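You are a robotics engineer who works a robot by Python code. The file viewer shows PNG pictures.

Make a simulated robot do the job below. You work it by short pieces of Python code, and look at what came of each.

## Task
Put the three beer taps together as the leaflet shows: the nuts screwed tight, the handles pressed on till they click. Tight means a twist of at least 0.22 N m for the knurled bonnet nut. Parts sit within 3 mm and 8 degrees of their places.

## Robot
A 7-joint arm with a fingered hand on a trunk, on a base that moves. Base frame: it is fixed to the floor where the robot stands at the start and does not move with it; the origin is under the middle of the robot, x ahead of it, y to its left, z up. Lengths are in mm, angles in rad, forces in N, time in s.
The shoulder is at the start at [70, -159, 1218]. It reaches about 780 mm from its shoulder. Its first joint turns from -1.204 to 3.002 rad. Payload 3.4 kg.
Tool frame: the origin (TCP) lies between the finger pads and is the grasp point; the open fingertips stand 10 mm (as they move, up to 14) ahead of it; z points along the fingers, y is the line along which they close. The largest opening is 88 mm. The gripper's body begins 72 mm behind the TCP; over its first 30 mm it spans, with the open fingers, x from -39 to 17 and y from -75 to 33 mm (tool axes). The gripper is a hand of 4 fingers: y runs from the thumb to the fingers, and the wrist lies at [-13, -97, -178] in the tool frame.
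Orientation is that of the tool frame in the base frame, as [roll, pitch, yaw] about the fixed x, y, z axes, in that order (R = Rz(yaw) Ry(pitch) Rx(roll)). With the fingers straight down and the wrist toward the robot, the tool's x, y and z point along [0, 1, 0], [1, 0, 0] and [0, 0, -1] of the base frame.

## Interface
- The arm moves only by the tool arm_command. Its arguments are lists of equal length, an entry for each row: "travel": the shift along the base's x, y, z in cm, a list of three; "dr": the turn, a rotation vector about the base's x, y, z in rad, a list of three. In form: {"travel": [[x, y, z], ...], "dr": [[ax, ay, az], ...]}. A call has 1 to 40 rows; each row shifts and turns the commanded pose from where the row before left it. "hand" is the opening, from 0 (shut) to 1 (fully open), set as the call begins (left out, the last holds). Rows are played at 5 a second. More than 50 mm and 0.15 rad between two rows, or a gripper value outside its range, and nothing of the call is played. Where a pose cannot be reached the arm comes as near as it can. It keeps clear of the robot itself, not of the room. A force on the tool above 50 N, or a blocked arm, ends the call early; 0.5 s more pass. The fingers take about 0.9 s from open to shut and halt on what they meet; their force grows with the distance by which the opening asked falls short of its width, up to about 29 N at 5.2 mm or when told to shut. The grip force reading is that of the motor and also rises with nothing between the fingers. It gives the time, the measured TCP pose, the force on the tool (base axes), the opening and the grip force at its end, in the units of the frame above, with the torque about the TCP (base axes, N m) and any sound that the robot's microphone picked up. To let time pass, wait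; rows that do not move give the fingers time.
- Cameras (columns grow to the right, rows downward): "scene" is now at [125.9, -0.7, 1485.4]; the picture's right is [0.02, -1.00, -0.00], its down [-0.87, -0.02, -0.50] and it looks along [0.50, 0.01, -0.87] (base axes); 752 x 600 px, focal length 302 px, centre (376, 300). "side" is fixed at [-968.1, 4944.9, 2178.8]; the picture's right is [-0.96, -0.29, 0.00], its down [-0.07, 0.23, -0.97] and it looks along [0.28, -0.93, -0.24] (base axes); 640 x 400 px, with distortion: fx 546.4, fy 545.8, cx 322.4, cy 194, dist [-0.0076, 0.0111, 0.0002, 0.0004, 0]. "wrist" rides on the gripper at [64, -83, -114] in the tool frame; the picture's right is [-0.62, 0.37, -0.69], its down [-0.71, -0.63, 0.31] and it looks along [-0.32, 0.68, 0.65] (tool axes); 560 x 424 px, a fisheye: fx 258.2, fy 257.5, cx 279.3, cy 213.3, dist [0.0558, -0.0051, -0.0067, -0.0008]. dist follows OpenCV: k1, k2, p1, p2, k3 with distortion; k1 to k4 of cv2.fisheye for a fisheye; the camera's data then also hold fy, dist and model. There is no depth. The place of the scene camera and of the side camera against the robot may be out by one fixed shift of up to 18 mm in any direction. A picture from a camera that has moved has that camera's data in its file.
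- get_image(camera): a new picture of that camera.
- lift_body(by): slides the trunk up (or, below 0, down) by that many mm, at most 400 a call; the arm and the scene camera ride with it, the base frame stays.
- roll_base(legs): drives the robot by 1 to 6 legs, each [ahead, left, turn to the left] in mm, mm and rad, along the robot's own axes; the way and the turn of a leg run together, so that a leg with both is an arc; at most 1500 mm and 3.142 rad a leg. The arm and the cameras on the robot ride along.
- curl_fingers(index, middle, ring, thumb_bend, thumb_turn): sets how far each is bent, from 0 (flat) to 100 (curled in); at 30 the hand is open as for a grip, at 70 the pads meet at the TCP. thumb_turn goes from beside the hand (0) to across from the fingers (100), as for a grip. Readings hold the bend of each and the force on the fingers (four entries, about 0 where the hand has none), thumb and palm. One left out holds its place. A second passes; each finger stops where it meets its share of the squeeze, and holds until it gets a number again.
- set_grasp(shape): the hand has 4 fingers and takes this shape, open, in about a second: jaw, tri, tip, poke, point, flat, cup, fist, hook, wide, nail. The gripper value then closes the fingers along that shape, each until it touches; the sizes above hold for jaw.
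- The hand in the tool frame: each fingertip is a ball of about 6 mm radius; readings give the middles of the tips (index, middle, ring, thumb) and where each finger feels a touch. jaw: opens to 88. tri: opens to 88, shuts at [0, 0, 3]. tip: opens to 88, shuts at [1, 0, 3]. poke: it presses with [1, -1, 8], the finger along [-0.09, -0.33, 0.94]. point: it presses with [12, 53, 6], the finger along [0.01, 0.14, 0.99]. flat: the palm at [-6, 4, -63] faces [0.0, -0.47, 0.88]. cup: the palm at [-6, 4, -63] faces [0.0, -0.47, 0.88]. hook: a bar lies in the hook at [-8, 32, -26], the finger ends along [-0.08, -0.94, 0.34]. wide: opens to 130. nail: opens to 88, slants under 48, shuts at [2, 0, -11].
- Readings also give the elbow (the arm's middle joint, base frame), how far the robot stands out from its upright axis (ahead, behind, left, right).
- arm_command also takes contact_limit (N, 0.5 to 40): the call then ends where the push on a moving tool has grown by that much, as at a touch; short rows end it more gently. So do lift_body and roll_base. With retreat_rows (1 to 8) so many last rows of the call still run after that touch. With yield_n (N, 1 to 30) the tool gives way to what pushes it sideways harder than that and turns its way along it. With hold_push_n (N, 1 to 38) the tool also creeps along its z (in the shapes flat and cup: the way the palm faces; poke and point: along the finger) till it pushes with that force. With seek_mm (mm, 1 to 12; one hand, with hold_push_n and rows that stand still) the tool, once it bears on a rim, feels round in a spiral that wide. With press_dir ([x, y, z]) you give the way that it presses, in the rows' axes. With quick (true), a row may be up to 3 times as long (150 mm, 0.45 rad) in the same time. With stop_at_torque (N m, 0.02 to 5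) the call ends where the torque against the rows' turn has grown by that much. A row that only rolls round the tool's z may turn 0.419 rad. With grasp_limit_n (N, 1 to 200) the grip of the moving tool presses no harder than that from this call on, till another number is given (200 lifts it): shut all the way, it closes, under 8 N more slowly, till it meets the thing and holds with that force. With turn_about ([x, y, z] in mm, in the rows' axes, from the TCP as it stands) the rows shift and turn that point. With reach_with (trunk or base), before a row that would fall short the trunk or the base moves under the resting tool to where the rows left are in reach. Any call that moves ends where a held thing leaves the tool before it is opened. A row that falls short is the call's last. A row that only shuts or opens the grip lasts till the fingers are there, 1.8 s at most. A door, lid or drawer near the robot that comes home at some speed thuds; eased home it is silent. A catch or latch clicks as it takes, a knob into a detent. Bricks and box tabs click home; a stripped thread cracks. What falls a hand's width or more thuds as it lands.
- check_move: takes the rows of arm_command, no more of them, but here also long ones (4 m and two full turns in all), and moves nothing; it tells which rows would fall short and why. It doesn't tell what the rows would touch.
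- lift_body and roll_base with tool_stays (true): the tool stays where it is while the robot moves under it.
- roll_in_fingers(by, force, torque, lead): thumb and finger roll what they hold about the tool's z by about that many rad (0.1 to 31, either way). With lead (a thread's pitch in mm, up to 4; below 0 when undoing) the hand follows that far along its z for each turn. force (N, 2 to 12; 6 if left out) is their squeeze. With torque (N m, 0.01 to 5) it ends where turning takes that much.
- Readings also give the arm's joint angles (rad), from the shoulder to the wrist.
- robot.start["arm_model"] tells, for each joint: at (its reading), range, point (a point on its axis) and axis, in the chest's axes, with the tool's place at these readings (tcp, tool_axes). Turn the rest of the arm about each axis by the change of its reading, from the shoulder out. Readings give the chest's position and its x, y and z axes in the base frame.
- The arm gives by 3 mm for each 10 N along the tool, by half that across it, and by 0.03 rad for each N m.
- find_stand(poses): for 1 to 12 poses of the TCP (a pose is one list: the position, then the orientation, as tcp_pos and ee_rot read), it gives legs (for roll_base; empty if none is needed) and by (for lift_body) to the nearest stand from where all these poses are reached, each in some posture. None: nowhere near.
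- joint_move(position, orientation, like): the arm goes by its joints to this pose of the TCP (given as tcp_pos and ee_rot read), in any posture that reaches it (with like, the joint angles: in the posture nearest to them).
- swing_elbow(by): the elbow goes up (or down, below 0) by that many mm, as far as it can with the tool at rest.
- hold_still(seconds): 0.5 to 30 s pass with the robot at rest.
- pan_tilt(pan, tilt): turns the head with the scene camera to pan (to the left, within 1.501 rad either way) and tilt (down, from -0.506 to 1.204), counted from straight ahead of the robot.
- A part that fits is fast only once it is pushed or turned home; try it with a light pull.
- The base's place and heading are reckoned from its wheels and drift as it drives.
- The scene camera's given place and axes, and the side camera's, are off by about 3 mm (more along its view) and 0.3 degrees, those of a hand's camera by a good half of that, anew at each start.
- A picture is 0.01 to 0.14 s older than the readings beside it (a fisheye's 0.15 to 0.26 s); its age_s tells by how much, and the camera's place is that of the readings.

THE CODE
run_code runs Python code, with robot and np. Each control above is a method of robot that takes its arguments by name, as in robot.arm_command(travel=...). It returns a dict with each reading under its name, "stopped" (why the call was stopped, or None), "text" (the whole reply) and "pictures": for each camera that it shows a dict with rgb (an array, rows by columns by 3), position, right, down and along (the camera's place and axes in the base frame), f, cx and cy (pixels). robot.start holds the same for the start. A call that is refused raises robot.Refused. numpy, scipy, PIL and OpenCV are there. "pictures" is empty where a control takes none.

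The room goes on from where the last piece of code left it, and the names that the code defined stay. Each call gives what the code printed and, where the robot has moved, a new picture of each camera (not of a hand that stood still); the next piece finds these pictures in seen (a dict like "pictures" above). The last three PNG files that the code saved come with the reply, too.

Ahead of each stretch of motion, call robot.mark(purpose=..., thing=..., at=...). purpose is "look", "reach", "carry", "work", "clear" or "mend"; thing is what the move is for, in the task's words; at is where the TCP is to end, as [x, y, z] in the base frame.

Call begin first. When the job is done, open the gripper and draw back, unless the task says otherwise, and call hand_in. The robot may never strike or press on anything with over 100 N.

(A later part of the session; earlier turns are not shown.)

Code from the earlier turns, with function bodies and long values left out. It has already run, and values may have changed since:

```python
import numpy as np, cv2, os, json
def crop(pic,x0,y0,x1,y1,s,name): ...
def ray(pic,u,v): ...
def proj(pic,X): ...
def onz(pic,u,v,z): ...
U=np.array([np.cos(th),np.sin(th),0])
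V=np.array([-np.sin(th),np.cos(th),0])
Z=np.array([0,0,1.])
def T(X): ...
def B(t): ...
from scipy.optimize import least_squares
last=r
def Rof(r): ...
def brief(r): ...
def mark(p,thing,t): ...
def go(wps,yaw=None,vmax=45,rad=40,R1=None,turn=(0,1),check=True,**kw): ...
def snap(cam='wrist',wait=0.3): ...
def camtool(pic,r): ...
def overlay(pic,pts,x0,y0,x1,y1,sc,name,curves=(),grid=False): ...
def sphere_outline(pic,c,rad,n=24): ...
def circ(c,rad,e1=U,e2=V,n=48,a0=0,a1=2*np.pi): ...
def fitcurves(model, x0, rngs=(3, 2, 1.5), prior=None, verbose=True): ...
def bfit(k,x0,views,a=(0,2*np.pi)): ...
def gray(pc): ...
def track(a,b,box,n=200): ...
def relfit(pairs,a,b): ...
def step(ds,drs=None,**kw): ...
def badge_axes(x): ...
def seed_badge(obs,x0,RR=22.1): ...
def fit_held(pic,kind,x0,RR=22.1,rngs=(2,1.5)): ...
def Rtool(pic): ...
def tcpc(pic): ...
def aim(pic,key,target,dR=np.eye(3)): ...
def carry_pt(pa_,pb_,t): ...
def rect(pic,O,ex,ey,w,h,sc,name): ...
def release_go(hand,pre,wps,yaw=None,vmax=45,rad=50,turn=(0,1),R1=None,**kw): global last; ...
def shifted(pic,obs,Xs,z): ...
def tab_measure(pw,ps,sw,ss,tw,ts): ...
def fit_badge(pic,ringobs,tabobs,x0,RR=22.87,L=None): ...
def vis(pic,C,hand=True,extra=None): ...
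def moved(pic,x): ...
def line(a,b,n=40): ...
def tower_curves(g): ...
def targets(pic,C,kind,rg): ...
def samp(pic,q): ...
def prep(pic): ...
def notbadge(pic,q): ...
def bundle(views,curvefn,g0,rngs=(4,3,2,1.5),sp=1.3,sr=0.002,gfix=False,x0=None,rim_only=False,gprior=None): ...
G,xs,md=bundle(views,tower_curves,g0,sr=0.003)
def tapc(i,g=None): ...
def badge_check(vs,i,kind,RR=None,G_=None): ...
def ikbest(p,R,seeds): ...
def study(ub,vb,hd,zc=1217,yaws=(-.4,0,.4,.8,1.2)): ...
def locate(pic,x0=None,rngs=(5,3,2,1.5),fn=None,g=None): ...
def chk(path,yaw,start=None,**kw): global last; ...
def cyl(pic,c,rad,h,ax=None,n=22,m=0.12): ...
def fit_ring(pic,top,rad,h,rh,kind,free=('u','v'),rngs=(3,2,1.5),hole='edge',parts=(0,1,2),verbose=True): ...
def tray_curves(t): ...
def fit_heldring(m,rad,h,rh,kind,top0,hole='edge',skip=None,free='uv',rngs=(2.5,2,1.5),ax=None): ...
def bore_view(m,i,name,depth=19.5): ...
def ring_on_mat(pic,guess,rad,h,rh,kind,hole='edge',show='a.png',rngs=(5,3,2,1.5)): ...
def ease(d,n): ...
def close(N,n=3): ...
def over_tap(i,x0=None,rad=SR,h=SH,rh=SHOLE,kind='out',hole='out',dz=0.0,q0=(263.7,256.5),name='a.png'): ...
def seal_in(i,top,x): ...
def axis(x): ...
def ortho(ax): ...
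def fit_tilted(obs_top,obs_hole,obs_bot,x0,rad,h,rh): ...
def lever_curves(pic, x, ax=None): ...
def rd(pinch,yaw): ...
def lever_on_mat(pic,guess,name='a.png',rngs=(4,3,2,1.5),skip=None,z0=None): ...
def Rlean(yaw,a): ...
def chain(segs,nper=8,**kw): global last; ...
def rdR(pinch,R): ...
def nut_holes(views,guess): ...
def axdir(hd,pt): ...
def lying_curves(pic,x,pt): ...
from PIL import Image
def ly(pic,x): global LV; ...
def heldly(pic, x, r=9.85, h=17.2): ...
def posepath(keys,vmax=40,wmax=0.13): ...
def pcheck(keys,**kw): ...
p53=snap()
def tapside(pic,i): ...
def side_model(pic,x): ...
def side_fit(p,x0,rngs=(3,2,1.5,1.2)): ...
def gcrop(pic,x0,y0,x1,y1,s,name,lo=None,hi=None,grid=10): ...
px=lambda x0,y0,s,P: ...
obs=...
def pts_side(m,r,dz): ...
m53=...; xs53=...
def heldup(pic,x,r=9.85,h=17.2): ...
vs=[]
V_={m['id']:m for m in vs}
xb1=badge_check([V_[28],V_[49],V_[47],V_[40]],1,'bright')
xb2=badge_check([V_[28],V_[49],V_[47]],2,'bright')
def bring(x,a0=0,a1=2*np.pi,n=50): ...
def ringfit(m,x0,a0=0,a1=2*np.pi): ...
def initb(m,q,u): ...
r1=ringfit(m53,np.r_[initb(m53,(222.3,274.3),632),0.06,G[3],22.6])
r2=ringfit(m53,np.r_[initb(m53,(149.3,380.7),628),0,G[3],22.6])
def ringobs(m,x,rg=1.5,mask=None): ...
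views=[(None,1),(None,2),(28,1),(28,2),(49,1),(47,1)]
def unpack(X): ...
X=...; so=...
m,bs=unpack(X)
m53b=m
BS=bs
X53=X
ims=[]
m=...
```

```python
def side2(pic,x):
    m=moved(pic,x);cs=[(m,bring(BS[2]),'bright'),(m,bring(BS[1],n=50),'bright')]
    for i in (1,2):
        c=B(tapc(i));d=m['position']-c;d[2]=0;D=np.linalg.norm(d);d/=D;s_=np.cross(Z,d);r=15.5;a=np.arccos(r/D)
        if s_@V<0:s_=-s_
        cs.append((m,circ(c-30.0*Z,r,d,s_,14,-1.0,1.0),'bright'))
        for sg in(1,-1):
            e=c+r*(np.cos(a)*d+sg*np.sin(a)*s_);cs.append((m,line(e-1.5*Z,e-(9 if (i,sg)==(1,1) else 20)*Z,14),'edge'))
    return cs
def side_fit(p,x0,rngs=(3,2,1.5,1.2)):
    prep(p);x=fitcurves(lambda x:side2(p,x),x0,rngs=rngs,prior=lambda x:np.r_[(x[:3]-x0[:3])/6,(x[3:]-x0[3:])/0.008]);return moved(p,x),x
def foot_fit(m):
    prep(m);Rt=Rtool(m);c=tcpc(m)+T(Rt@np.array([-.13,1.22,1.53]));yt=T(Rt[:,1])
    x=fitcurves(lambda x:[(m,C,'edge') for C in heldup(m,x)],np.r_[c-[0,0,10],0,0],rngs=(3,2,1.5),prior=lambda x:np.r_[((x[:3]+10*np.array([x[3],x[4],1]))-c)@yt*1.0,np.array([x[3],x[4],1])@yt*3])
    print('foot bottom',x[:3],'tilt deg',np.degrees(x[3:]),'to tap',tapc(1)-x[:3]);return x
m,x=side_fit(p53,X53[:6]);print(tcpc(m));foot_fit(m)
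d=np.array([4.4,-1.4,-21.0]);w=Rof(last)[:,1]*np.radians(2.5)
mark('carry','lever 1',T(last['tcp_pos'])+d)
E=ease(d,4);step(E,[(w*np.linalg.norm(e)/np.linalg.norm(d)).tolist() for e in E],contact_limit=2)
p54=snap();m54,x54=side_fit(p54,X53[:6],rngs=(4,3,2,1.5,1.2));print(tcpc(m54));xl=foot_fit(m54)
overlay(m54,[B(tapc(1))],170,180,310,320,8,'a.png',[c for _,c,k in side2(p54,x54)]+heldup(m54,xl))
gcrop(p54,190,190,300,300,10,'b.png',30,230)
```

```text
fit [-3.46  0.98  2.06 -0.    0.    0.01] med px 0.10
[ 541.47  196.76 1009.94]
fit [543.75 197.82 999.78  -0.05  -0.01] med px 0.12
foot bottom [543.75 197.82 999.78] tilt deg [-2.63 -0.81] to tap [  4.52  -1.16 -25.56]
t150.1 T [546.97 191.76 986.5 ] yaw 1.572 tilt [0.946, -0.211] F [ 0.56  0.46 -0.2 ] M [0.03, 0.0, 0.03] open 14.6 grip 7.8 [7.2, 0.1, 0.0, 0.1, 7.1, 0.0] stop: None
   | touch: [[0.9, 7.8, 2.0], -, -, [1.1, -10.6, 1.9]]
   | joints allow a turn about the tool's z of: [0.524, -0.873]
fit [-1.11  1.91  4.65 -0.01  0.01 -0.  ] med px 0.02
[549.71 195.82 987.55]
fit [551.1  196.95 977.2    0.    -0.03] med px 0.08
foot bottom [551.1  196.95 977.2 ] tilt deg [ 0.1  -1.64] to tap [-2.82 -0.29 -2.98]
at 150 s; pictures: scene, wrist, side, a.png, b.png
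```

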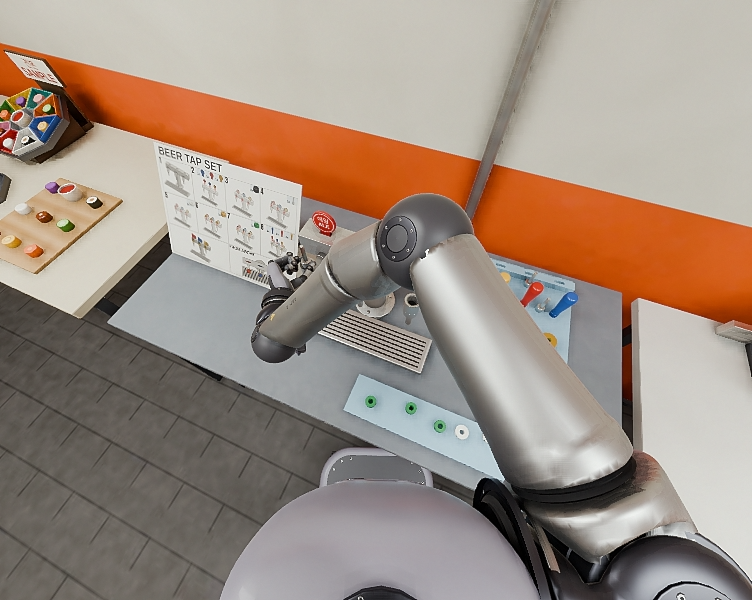

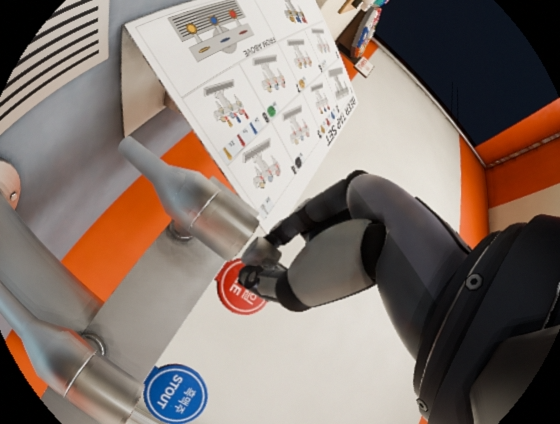

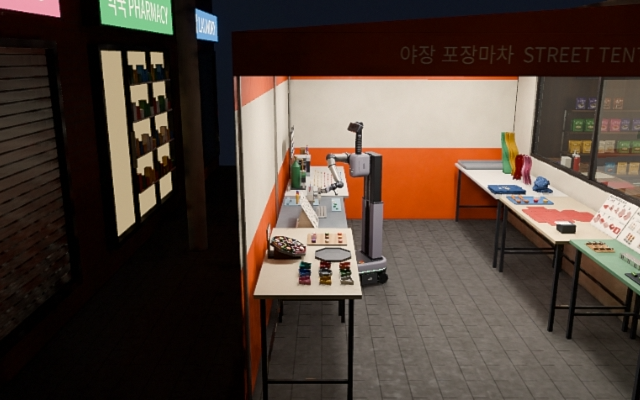

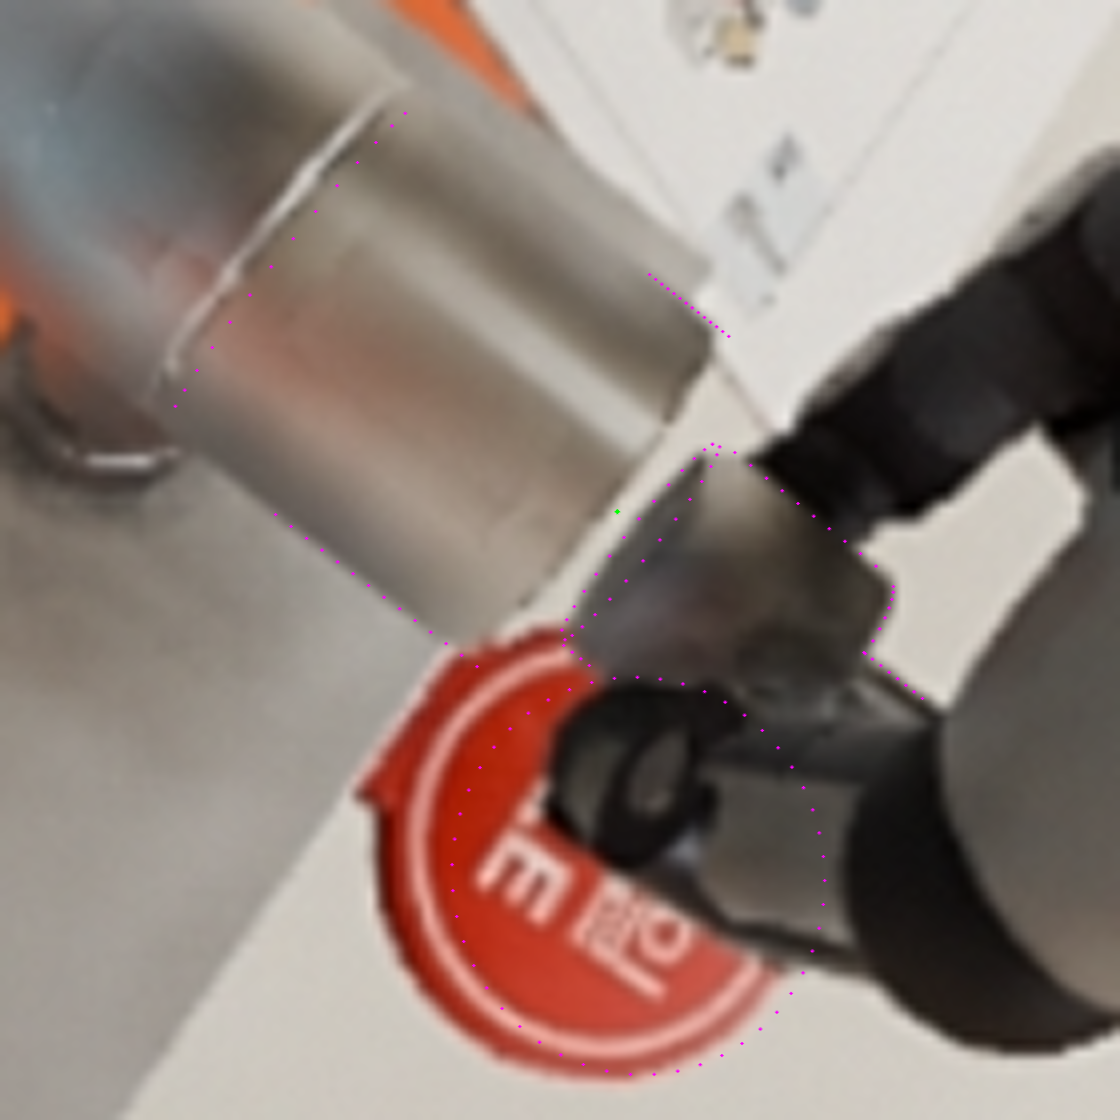

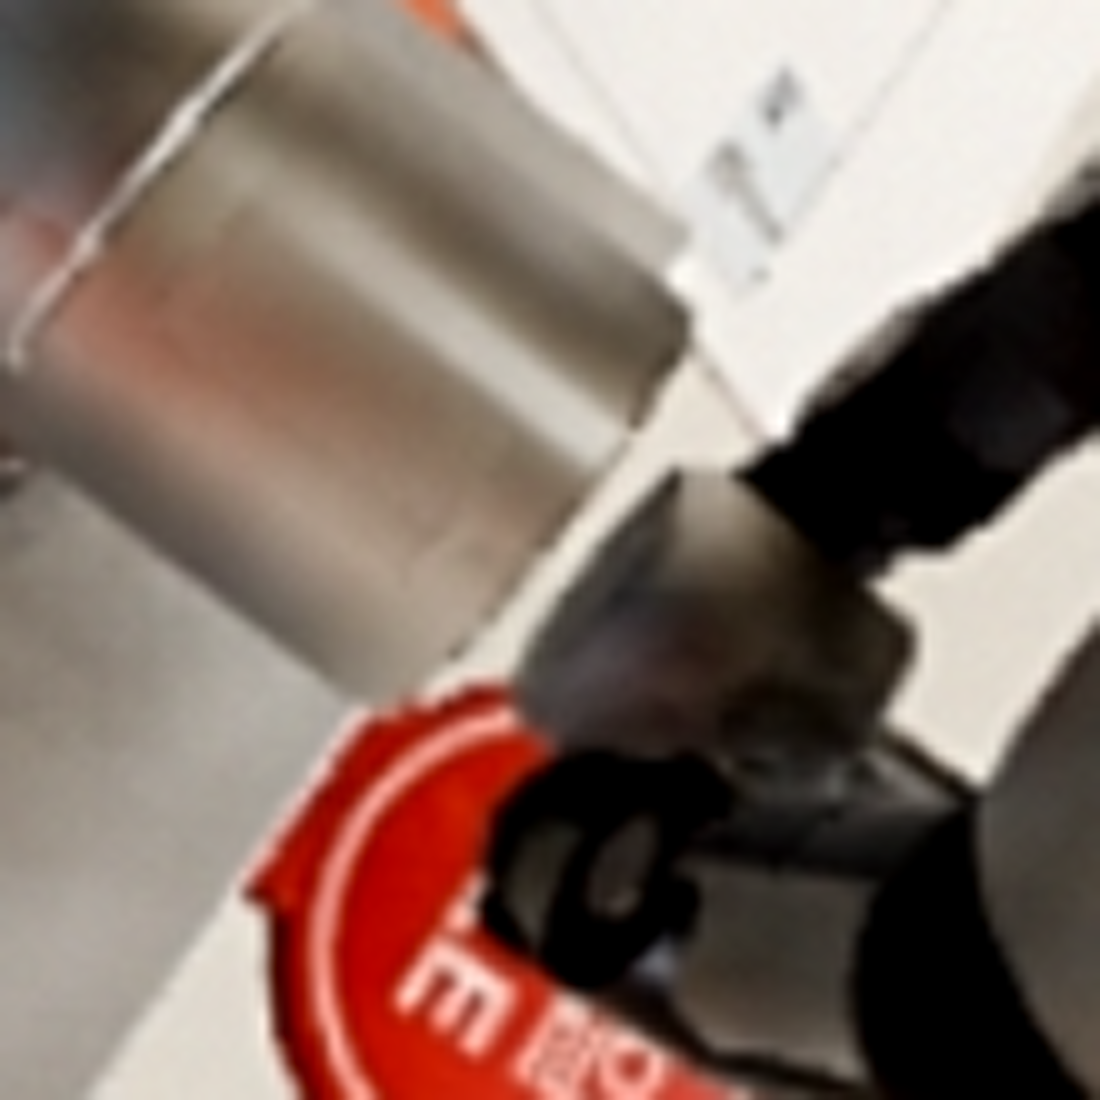

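```python
def side2(pic,x,okr=None):
    m=moved(pic,x);R1_=bring(BS[1],n=50);cs=[(m,bring(BS[2]),'bright'),(m,R1_ if okr is None else R1_[okr],'bright')]
    for i in (1,2):
        c=B(tapc(i));d=m['position']-c;d[2]=0;D=np.linalg.norm(d);d/=D;s_=np.cross(Z,d);r=15.5;a=np.arccos(r/D)
        if s_@V<0:s_=-s_
        cs.append((m,circ(c-30.0*Z,r,d,s_,14,-1.0,1.0),'bright'))
        for sg in(1,-1):
            e=c+r*(np.cos(a)*d+sg*np.sin(a)*s_);cs.append((m,line(e-1.5*Z,e-(9 if (i,sg)==(1,1) else 20)*Z,14),'edge'))
    return cs
def side_fit(p,x0,rngs=(3,2,1.5,1.2)):
    prep(p);q=proj(moved(p,x0),bring(BS[1],n=50));poly=np.array([[243,262],[236,280],[245,290],[275,305],[300,300],[300,230],[255,230]],np.int32)
    okr=np.array([cv2.pointPolygonTest(poly,(float(a),float(b)),True)<-1.5 for a,b in q]);best=None
    for dz in (-3,0,3):
      for dv in (-2,0,2):
        x=fitcurves(lambda x:side2(p,x,okr),x0+np.r_[0,dv,dz,0,0,0],rngs=rngs,prior=lambda x:np.r_[(x[:3]-x0[:3])/6,(x[3:]-x0[3:])/0.008],verbose=False)
        sc_=np.concatenate([samp(m,proj(m,C))[:,1] for m,C,k in side2(p,x,okr) if k=='bright']).mean()
        if best is None or sc_>best[0]:best=(sc_,x)
    x=best[1];print(best[0],x[:3],T(x[3:])*1000);return moved(p,x),x
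m54,x54=side_fit(p54,X53[:6]);print(tcpc(m54));xl=foot_fit(m54)
overlay(m54,[B(tapc(1))],20,180,310,424,4,'a.png',[c for _,c,k in side2(p54,x54)]+heldup(m54,xl))
```

```text
161.06391328849665 [-3.33 -1.18  3.97] [-0.92 -4.38 11.17]
[546.2  194.23 990.1 ]
fit [547.85 195.42 979.81  -0.02  -0.03] med px 0.07
foot bottom [547.85 195.42 979.81] tilt deg [-1.02 -1.77] to tap [ 0.42  1.24 -5.59]
at 150 s; pictures: a.png
```

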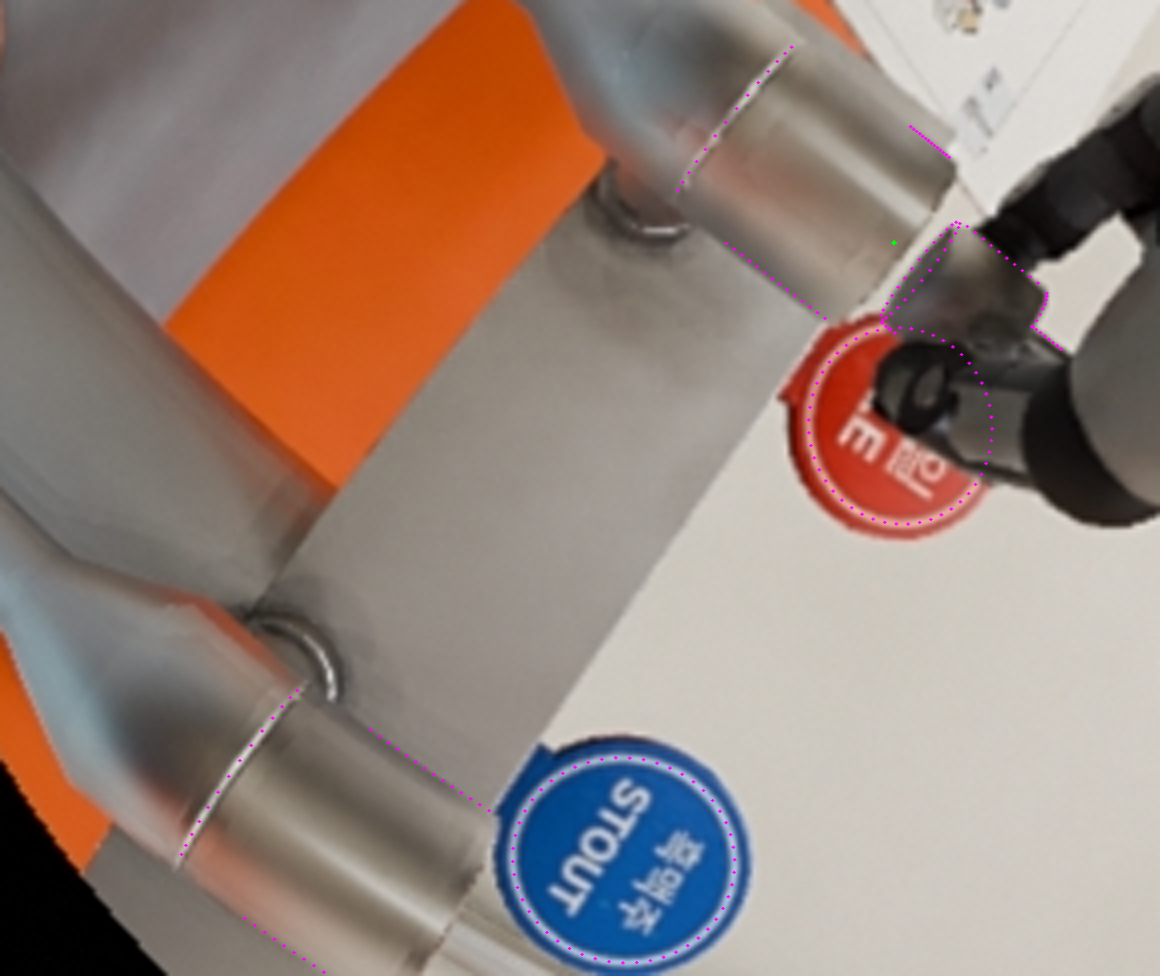

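```python
mark('carry','lever 1',T(last['tcp_pos'])+[0.4,1.2,-10])
step([[0.4,1.2,-2.5],[0,0,-2.5],[0,0,-2],[0,0,-1.5],[0,0,-1.5],[0,0,-1]],contact_limit=2.0)
p55=snap();m55,x55=side_fit(p55,x54);print(tcpc(m55))
gcrop(p55,200,200,310,310,10,'b.png',30,230);crop(seen['scene'],270,215,350,295,12,'c.png')
```

```text
t151.4 T [547.72 193.2  984.8 ] yaw 1.572 tilt [0.946, -0.211] F [1.32 0.54 1.5 ] M [0.0, 0.03, 0.01] open 14.1 grip 7.9 [7.2, 0.0, 0.0, 0.1, 7.0, 0.0] stop: stopped in row 4: the force on the tool changed by as much as was asked; the commanded pose now lies on the row's line, as far along as the tool got
   | touch: [[-0.7, 9.2, 1.6], -, -, [0.0, -9.8, 0.7]]
   | joints allow a turn about the tool's z of: [0.524, -0.873]
   | stopped in row 4: the force on the tool changed by as much as was asked; the commanded pose now lies on the row's line, as far along as the tool got
156.58503423274487 [-2.07  0.54  1.17] [-0.24 -0.52 10.15]
[546.25 195.34 983.99]
at 151 s; pictures: scene, wrist, side, b.png, c.png
```

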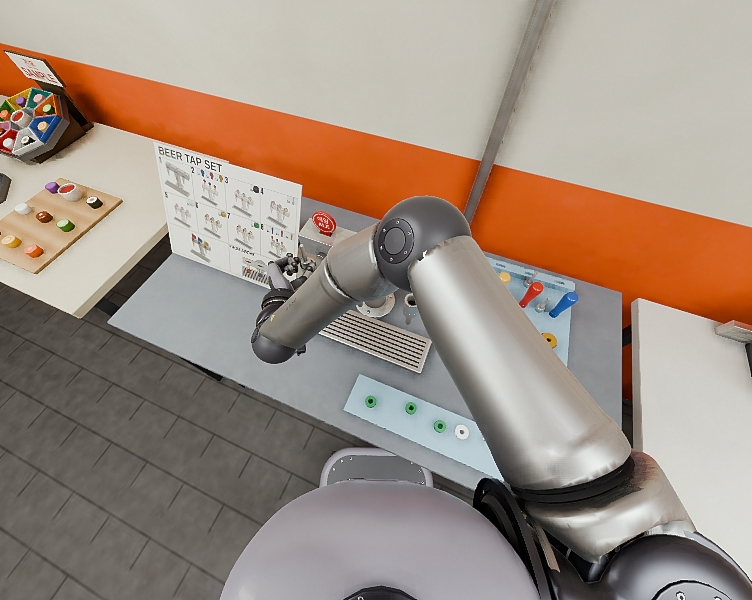

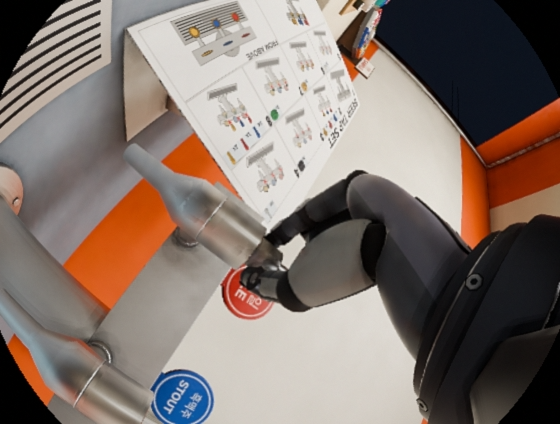

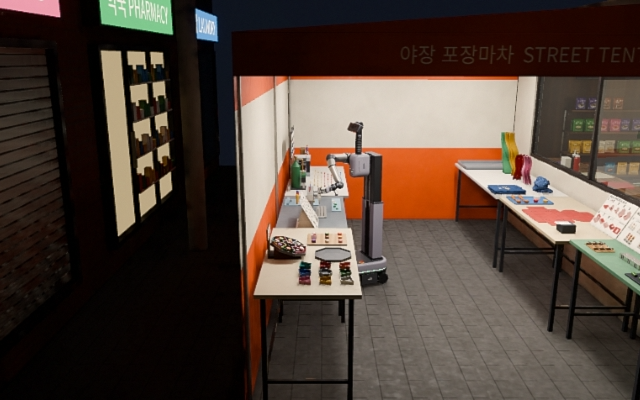

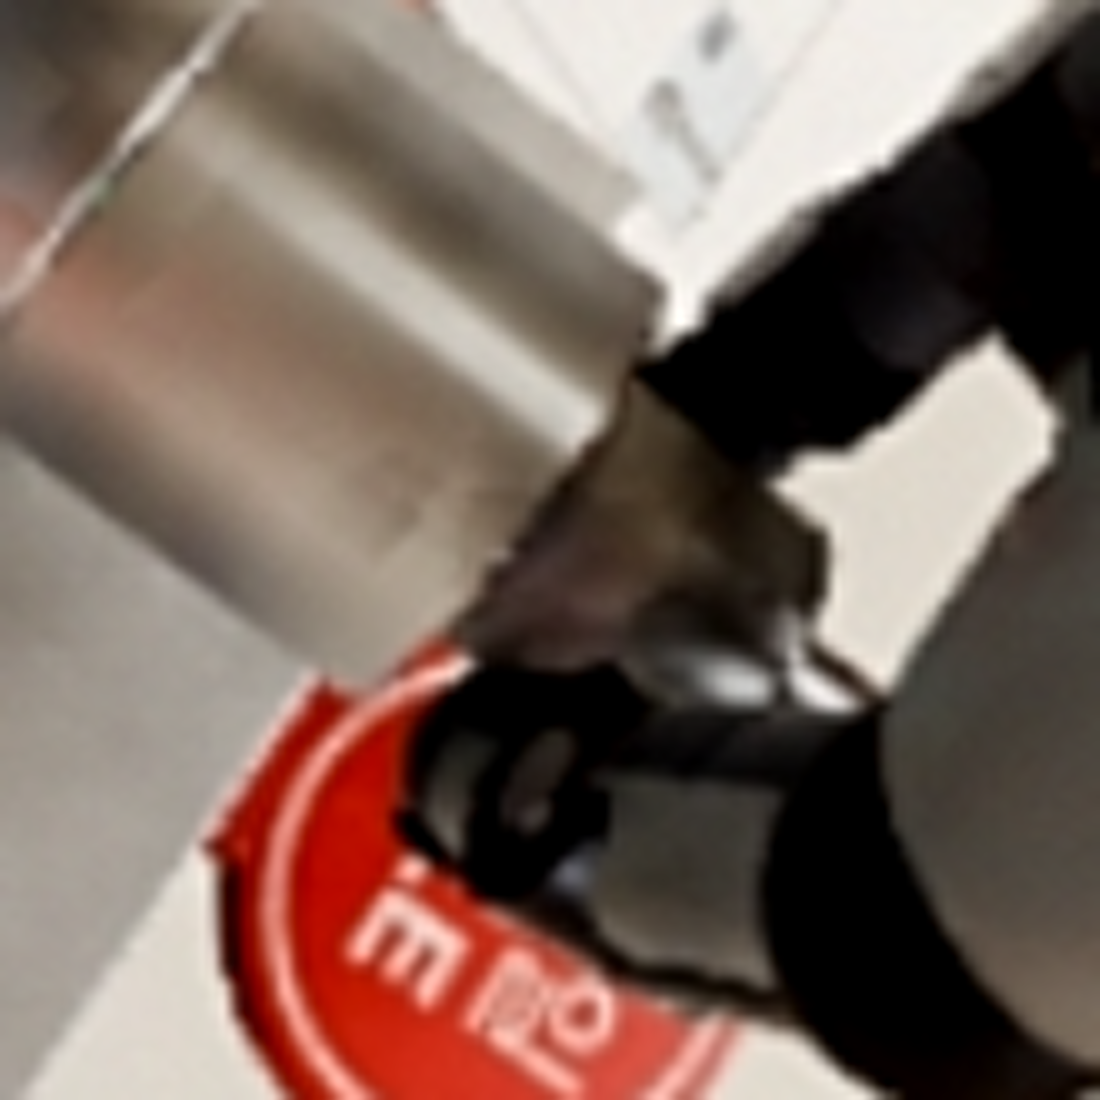

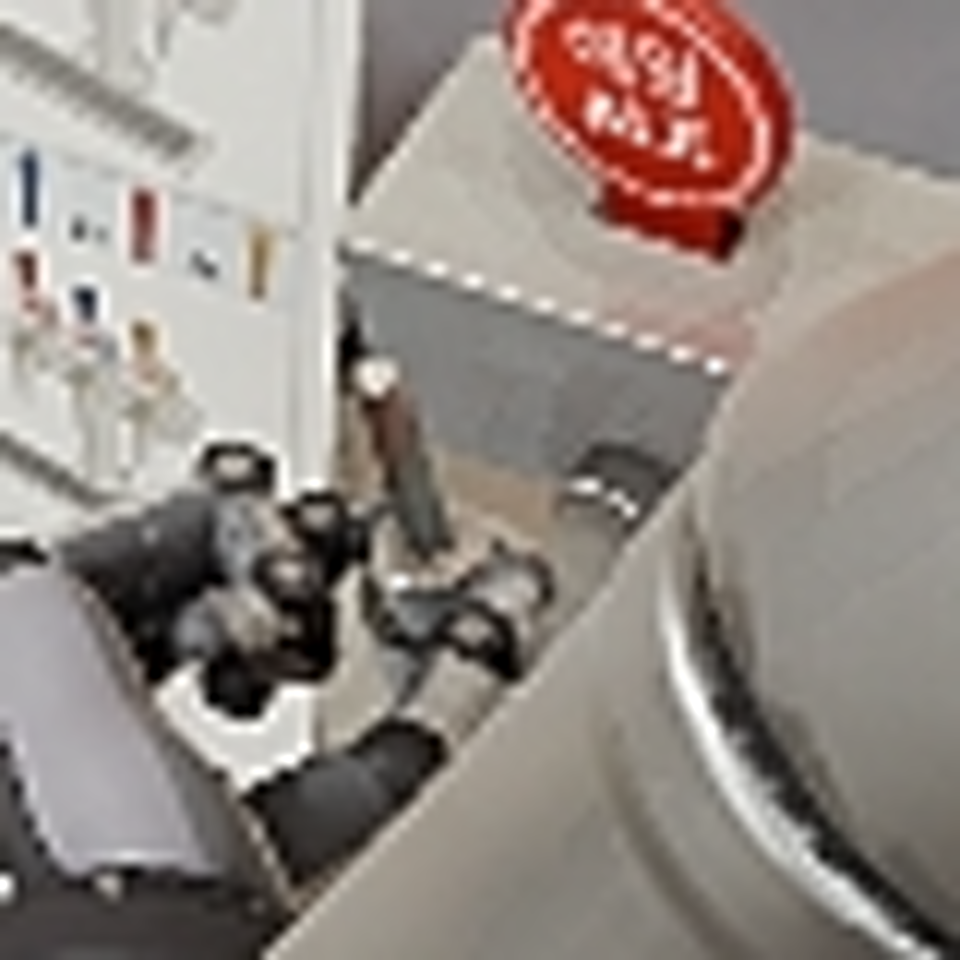

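```python
def heldup2(pic,x,r=9.85,h=17.2):
    b=B(x[:3]);ax=B([x[3],x[4],1]);ax/=np.linalg.norm(ax);d=pic['position']-b;d=d-(d@ax)*ax;d/=np.linalg.norm(d);s_=np.cross(ax,d)
    if s_@V<0:s_=-s_
    return [line(b+3*ax+r*s_,b+(h-1.5)*ax+r*s_,12),circ(b+h*ax,r-.2,d,s_,8,.5,1.3),line(b+(h+2)*ax+4*s_,b+(h+8)*ax+4*s_,8)]
prep(m55);Rt=Rtool(m55);c=tcpc(m55)+T(Rt@np.array([-.13,1.22,1.53]))
for t0 in (-.2,0,.2):
    x=fitcurves(lambda x:[(m55,C,'edge') for C in heldup2(m55,x)],np.r_[c-[10*t0,0,10],t0,0],rngs=(3,2,1.5),prior=lambda x:np.r_[((x[:3]+10*np.array([x[3],x[4],1]))-c)*0.7])
    print(x[:3]-tapc(1),np.degrees(x[3:]))
overlay(m55,[B(tapc(1))],225,215,305,295,13,'a.png',heldup(m55,x)+[circ(B(tapc(1)),15.5,U,V,60)])
s1=seen['scene'];m2=moved(s1,[0,0,0]);b=tapc(1)
overlay(m2,[B(b+[0,0,17]),B(b+[0,0,56])],280,230,330,280,20,'b.png',[c_ for c_,k in tower_curves(G)])
print(proj(m2,B(b+[1,0,56]))-proj(m2,B(b+[0,0,56])),proj(m2,B(b+[0,1,56]))-proj(m2,B(b+[0,0,56])),proj(m2,B(b+[0,0,57]))-proj(m2,B(b+[0,0,56])))
```

```text
fit [545.93 195.81 974.66   0.19   0.06] med px 0.14
[-2.34 -0.85  0.44] [11.06  3.49]
fit [545.86 195.77 974.67   0.2    0.06] med px 0.12
[-2.41 -0.89  0.45] [11.48  3.66]
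fit [545.72 195.74 974.64   0.21   0.07] med px 0.11
[-2.56 -0.92  0.42] [12.27  3.96]
[ 0.25 -0.37] [-0.46 -0.15] [-0.11 -0.34]
at 151 s; pictures: a.png, b.png
```

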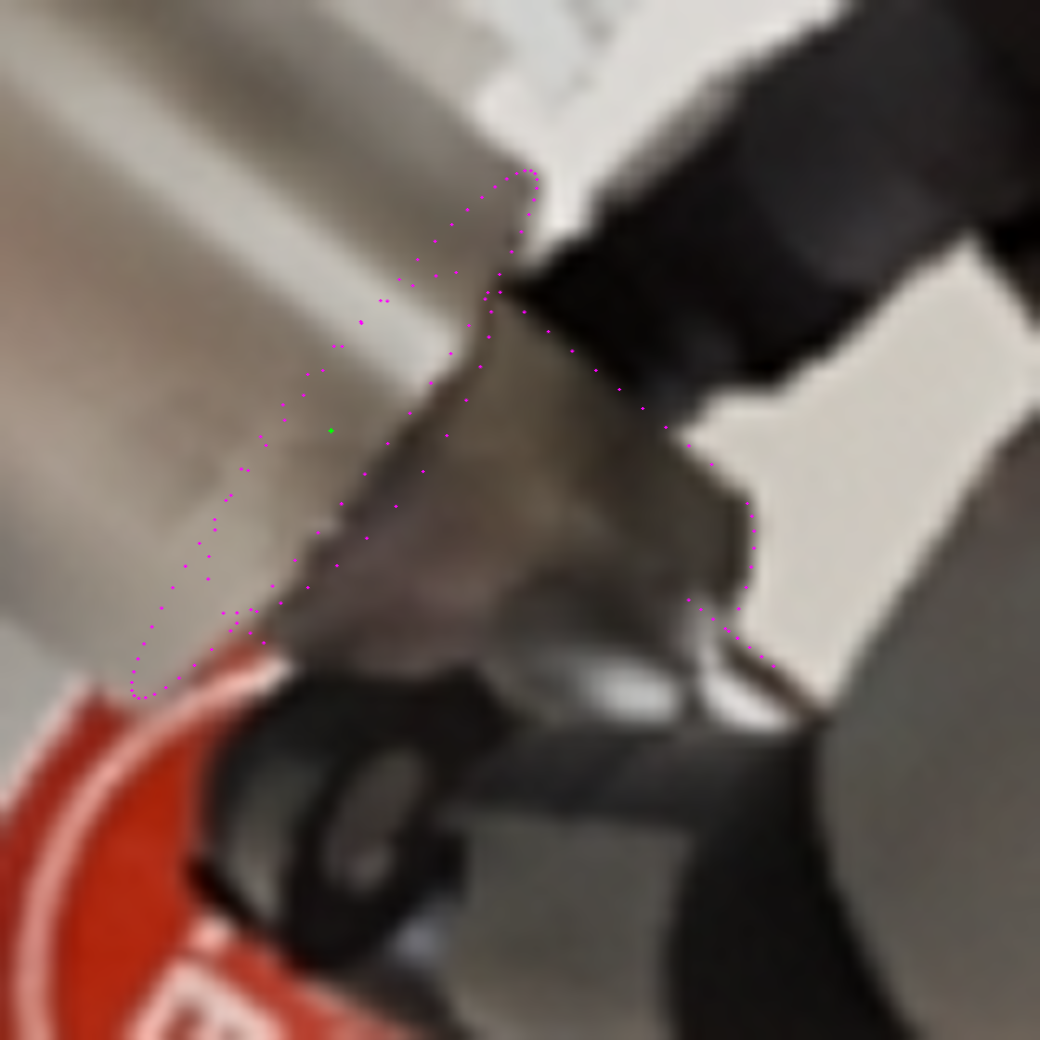

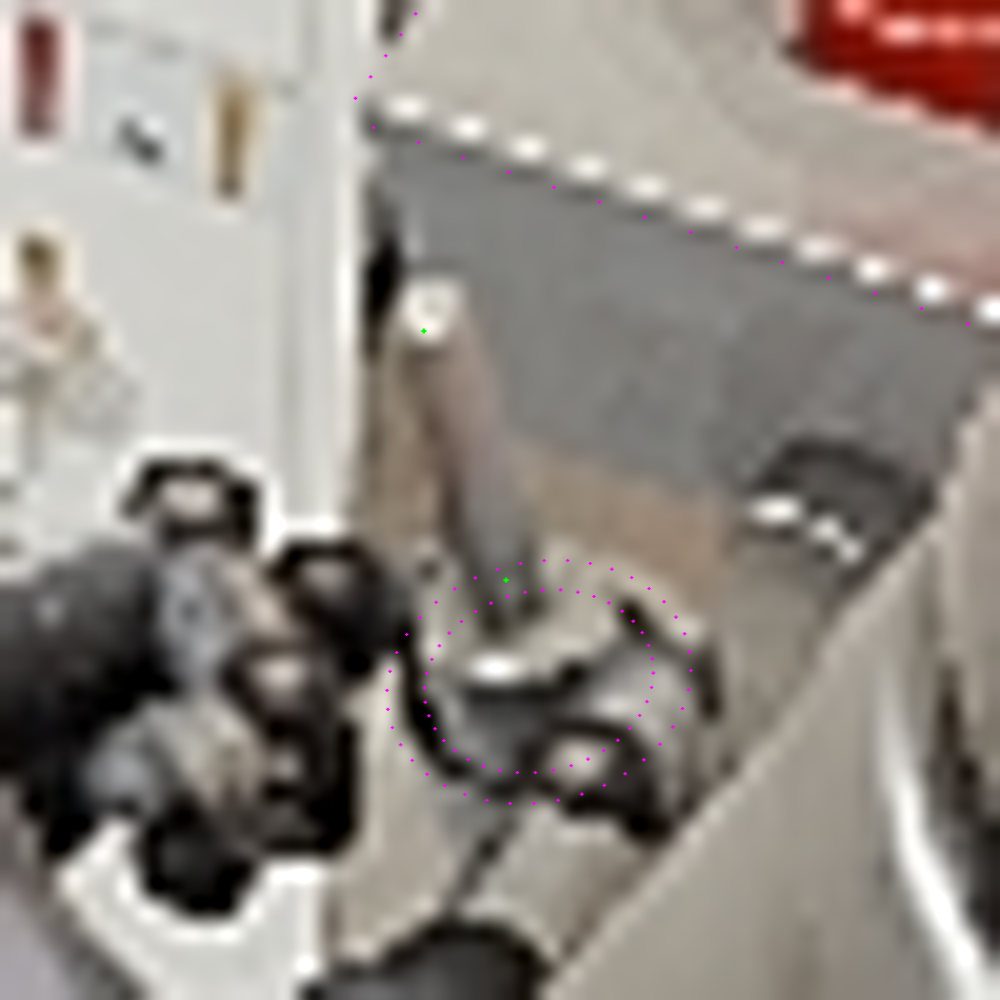

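```python
d=np.array([1.5,0.6,4.0]);w=-Rof(last)[:,1]*np.radians(7)
mark('mend','lever 1',T(last['tcp_pos'])+d)
E=[np.array([0.2,0.1,2.5]),np.array([0.8,0.3,1.2]),np.array([0.5,0.2,0.3])];drs=[(w*f).tolist() for f in (.25,.45,.3)]
print(robot.check_move(travel=[(B(x)/10).tolist() for x in E],dr=drs)['text'][:200])
step(E,drs)
p56=snap();m56,x56=side_fit(p56,x55);print(tcpc(m56));xl=foot_fit(m56)
overlay(m56,[B(tapc(1))],215,205,305,295,12,'a.png',heldup(m56,xl)+[circ(B(tapc(1)),15.5,U,V,60)]);gcrop(p56,215,205,305,295,12,'b.png',30,230)
```

```text
every row is in reach
fingertips at the last pose, as now bent (base frame): [[470.0, 357.0, 987.0], [421.0, 340.0, 1001.0], [417.0, 338.0, 1017.0], [472.0, 331.0, 988.0]]
t152.4 T [549.05 192.07 986.9 ] yaw 1.607 tilt [0.967, -0.216] F [ 0.62  0.65 -0.9 ] M [0.01, 0.03, 0.0] open 14.2 grip 8.2 [7.0, 0.0, 0.0, 0.0, 7.0, 0.0] stop: None
   | touch: [[0.7, 8.0, 1.7], -, -, [1.1, -9.8, 1.8]]
   | joints allow a turn about the tool's z of: [0.175, -0.698]
160.97053232769562 [-3.45 -0.55  4.5 ] [ 3.95 11.5  11.25]
[547.85 195.91 987.37]
fit [549.63 196.89 976.54  -0.03  -0.  ] med px 0.17
foot bottom [549.63 196.89 976.54] tilt deg [-1.85 -0.18] to tap [-1.35 -0.22 -2.32]
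at 152 s; pictures: scene, wrist, side, a.png, b.png
```

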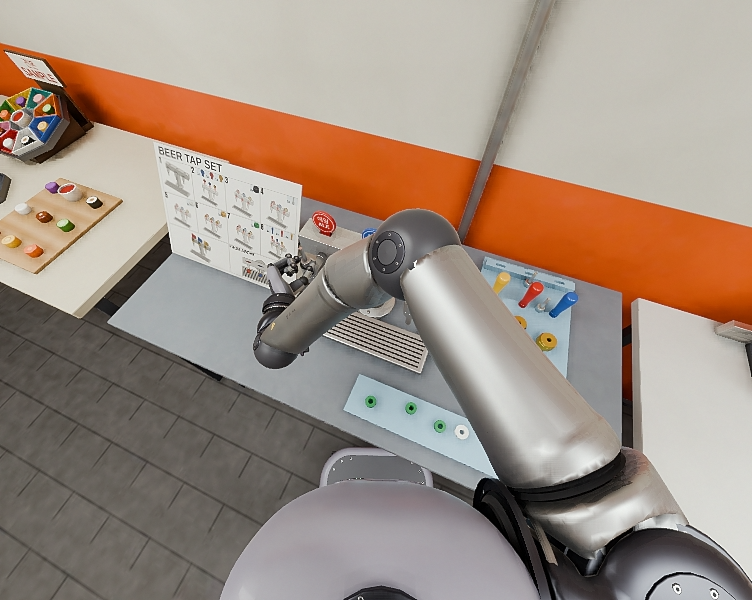

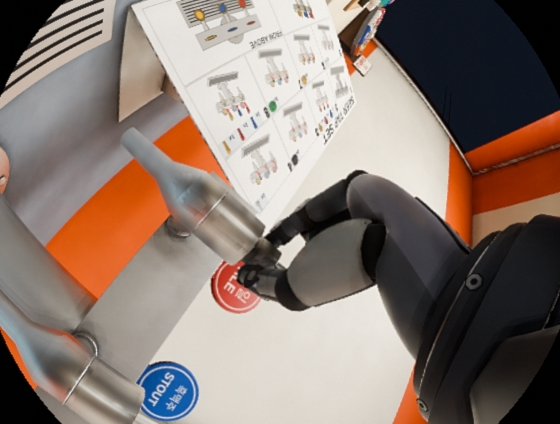

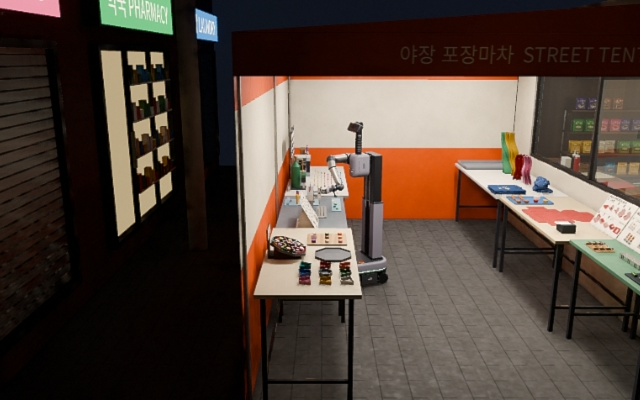

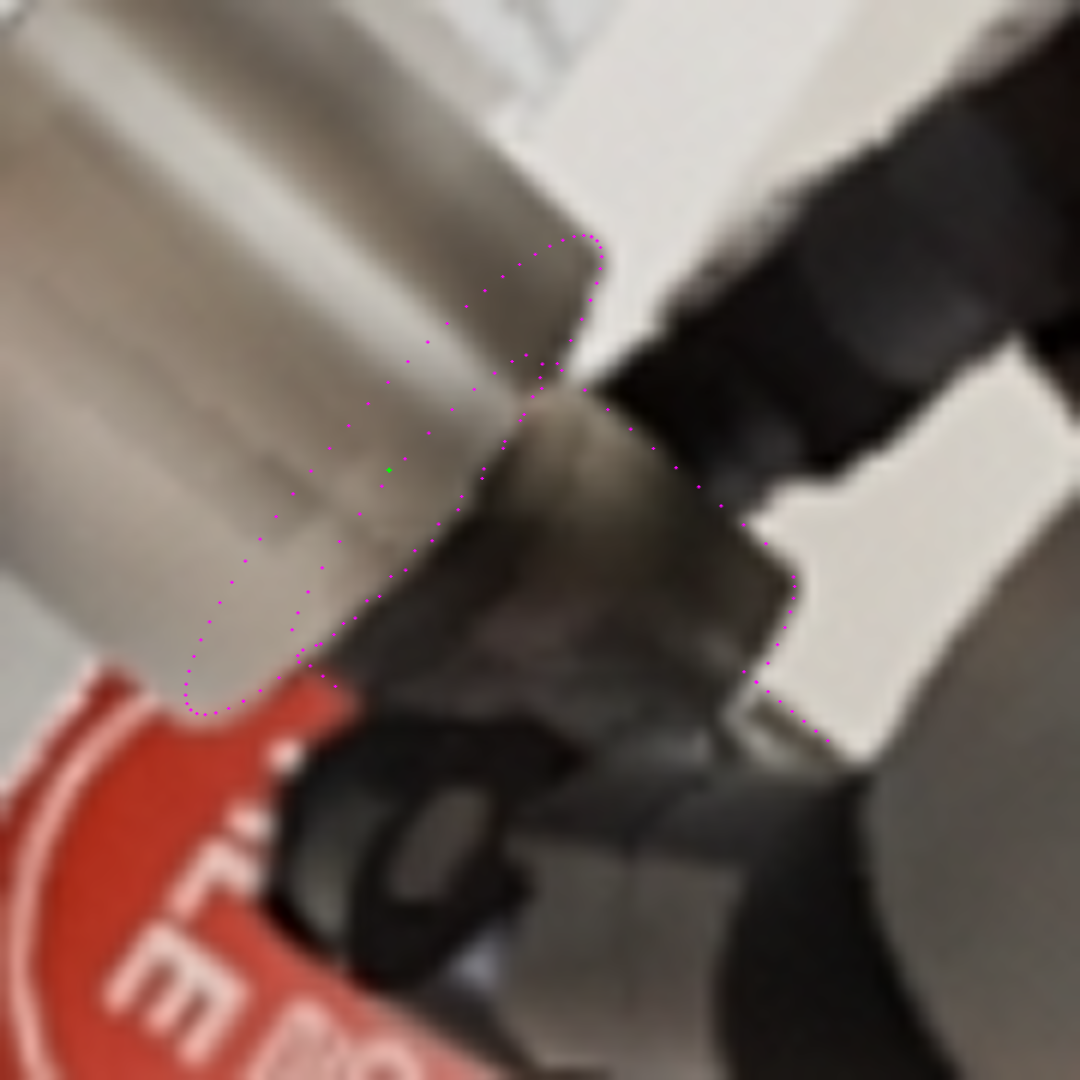

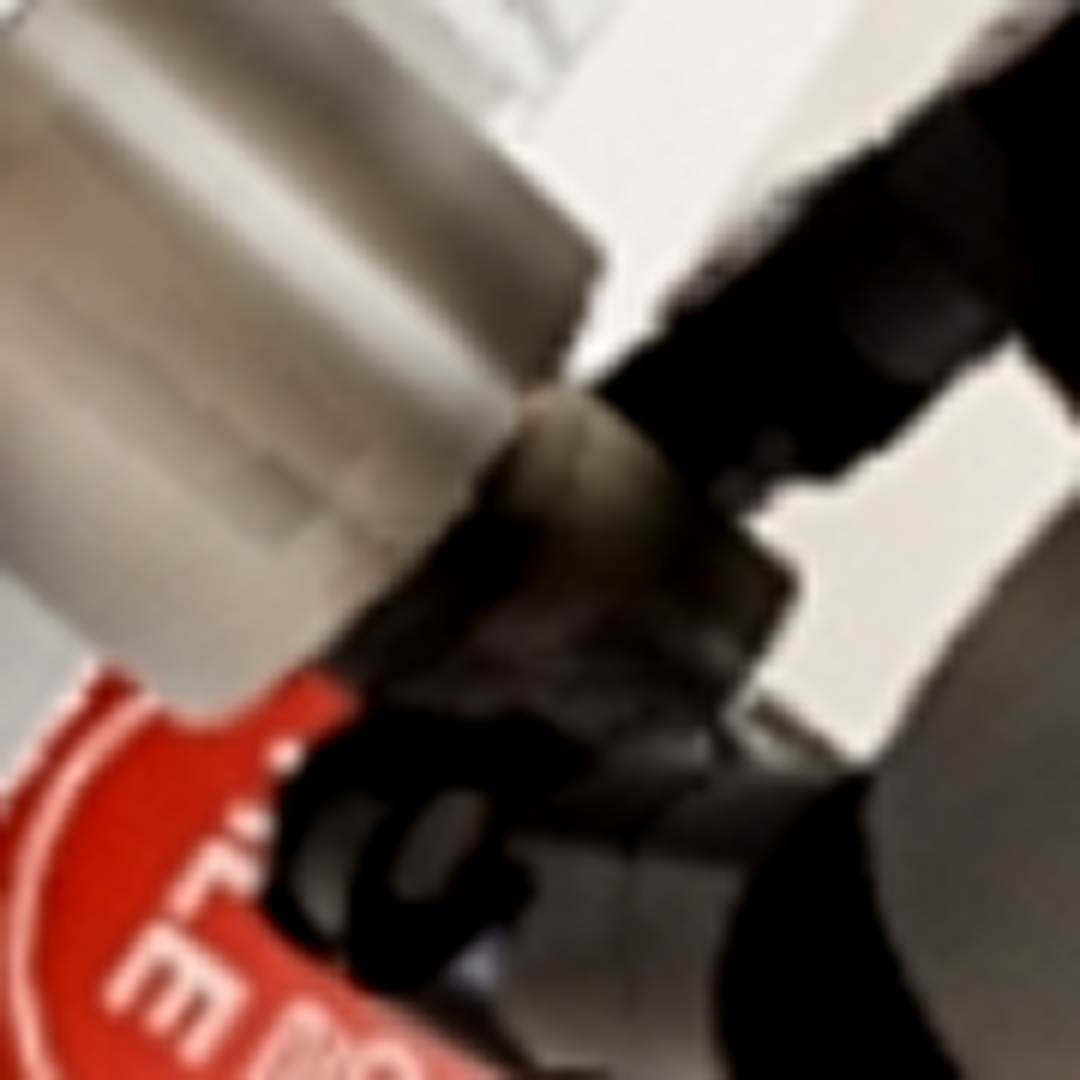

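```python
mark('carry','lever 1',T(last['tcp_pos'])+[0,0,-7])
step([[0,0.1,-1.5],[0,0,-1.5],[0,0,-1.5],[0,0,-1.5],[0,0,-1],[0,0,-1]],contact_limit=2.0)
p57=snap();m57,x57=side_fit(p57,x56);print(tcpc(m57))
gcrop(p57,215,205,305,295,12,'b.png',30,230);crop(seen['scene'],270,215,350,295,12,'c.png')
```

```text
t153.9 T [550.09 193.42 982.1 ] yaw 1.607 tilt [0.967, -0.216] F [2.04 0.84 0.9 ] M [0.0, 0.02, -0.03] open 14.3 grip 8.3 [7.6, 0.0, 0.0, 0.0, 6.9, 0.1] stop: stopped in row 5: the force on the tool changed by as much as was asked; the commanded pose now lies on the row's line, as far along as the tool got
   | touch: [[-0.4, 8.8, 1.9], -, -, [-0.2, -8.8, 1.7]]
   | joints allow a turn about the tool's z of: [0.175, -0.524]
   | stopped in row 5: the force on the tool changed by as much as was asked; the commanded pose now lies on the row's line, as far along as the tool got
159.5844497759592 [-2.63  1.27  1.49] [-0.27  0.42  9.79]
[548.72 195.92 983.64]
at 154 s; pictures: scene, wrist, side, b.png, c.png
```

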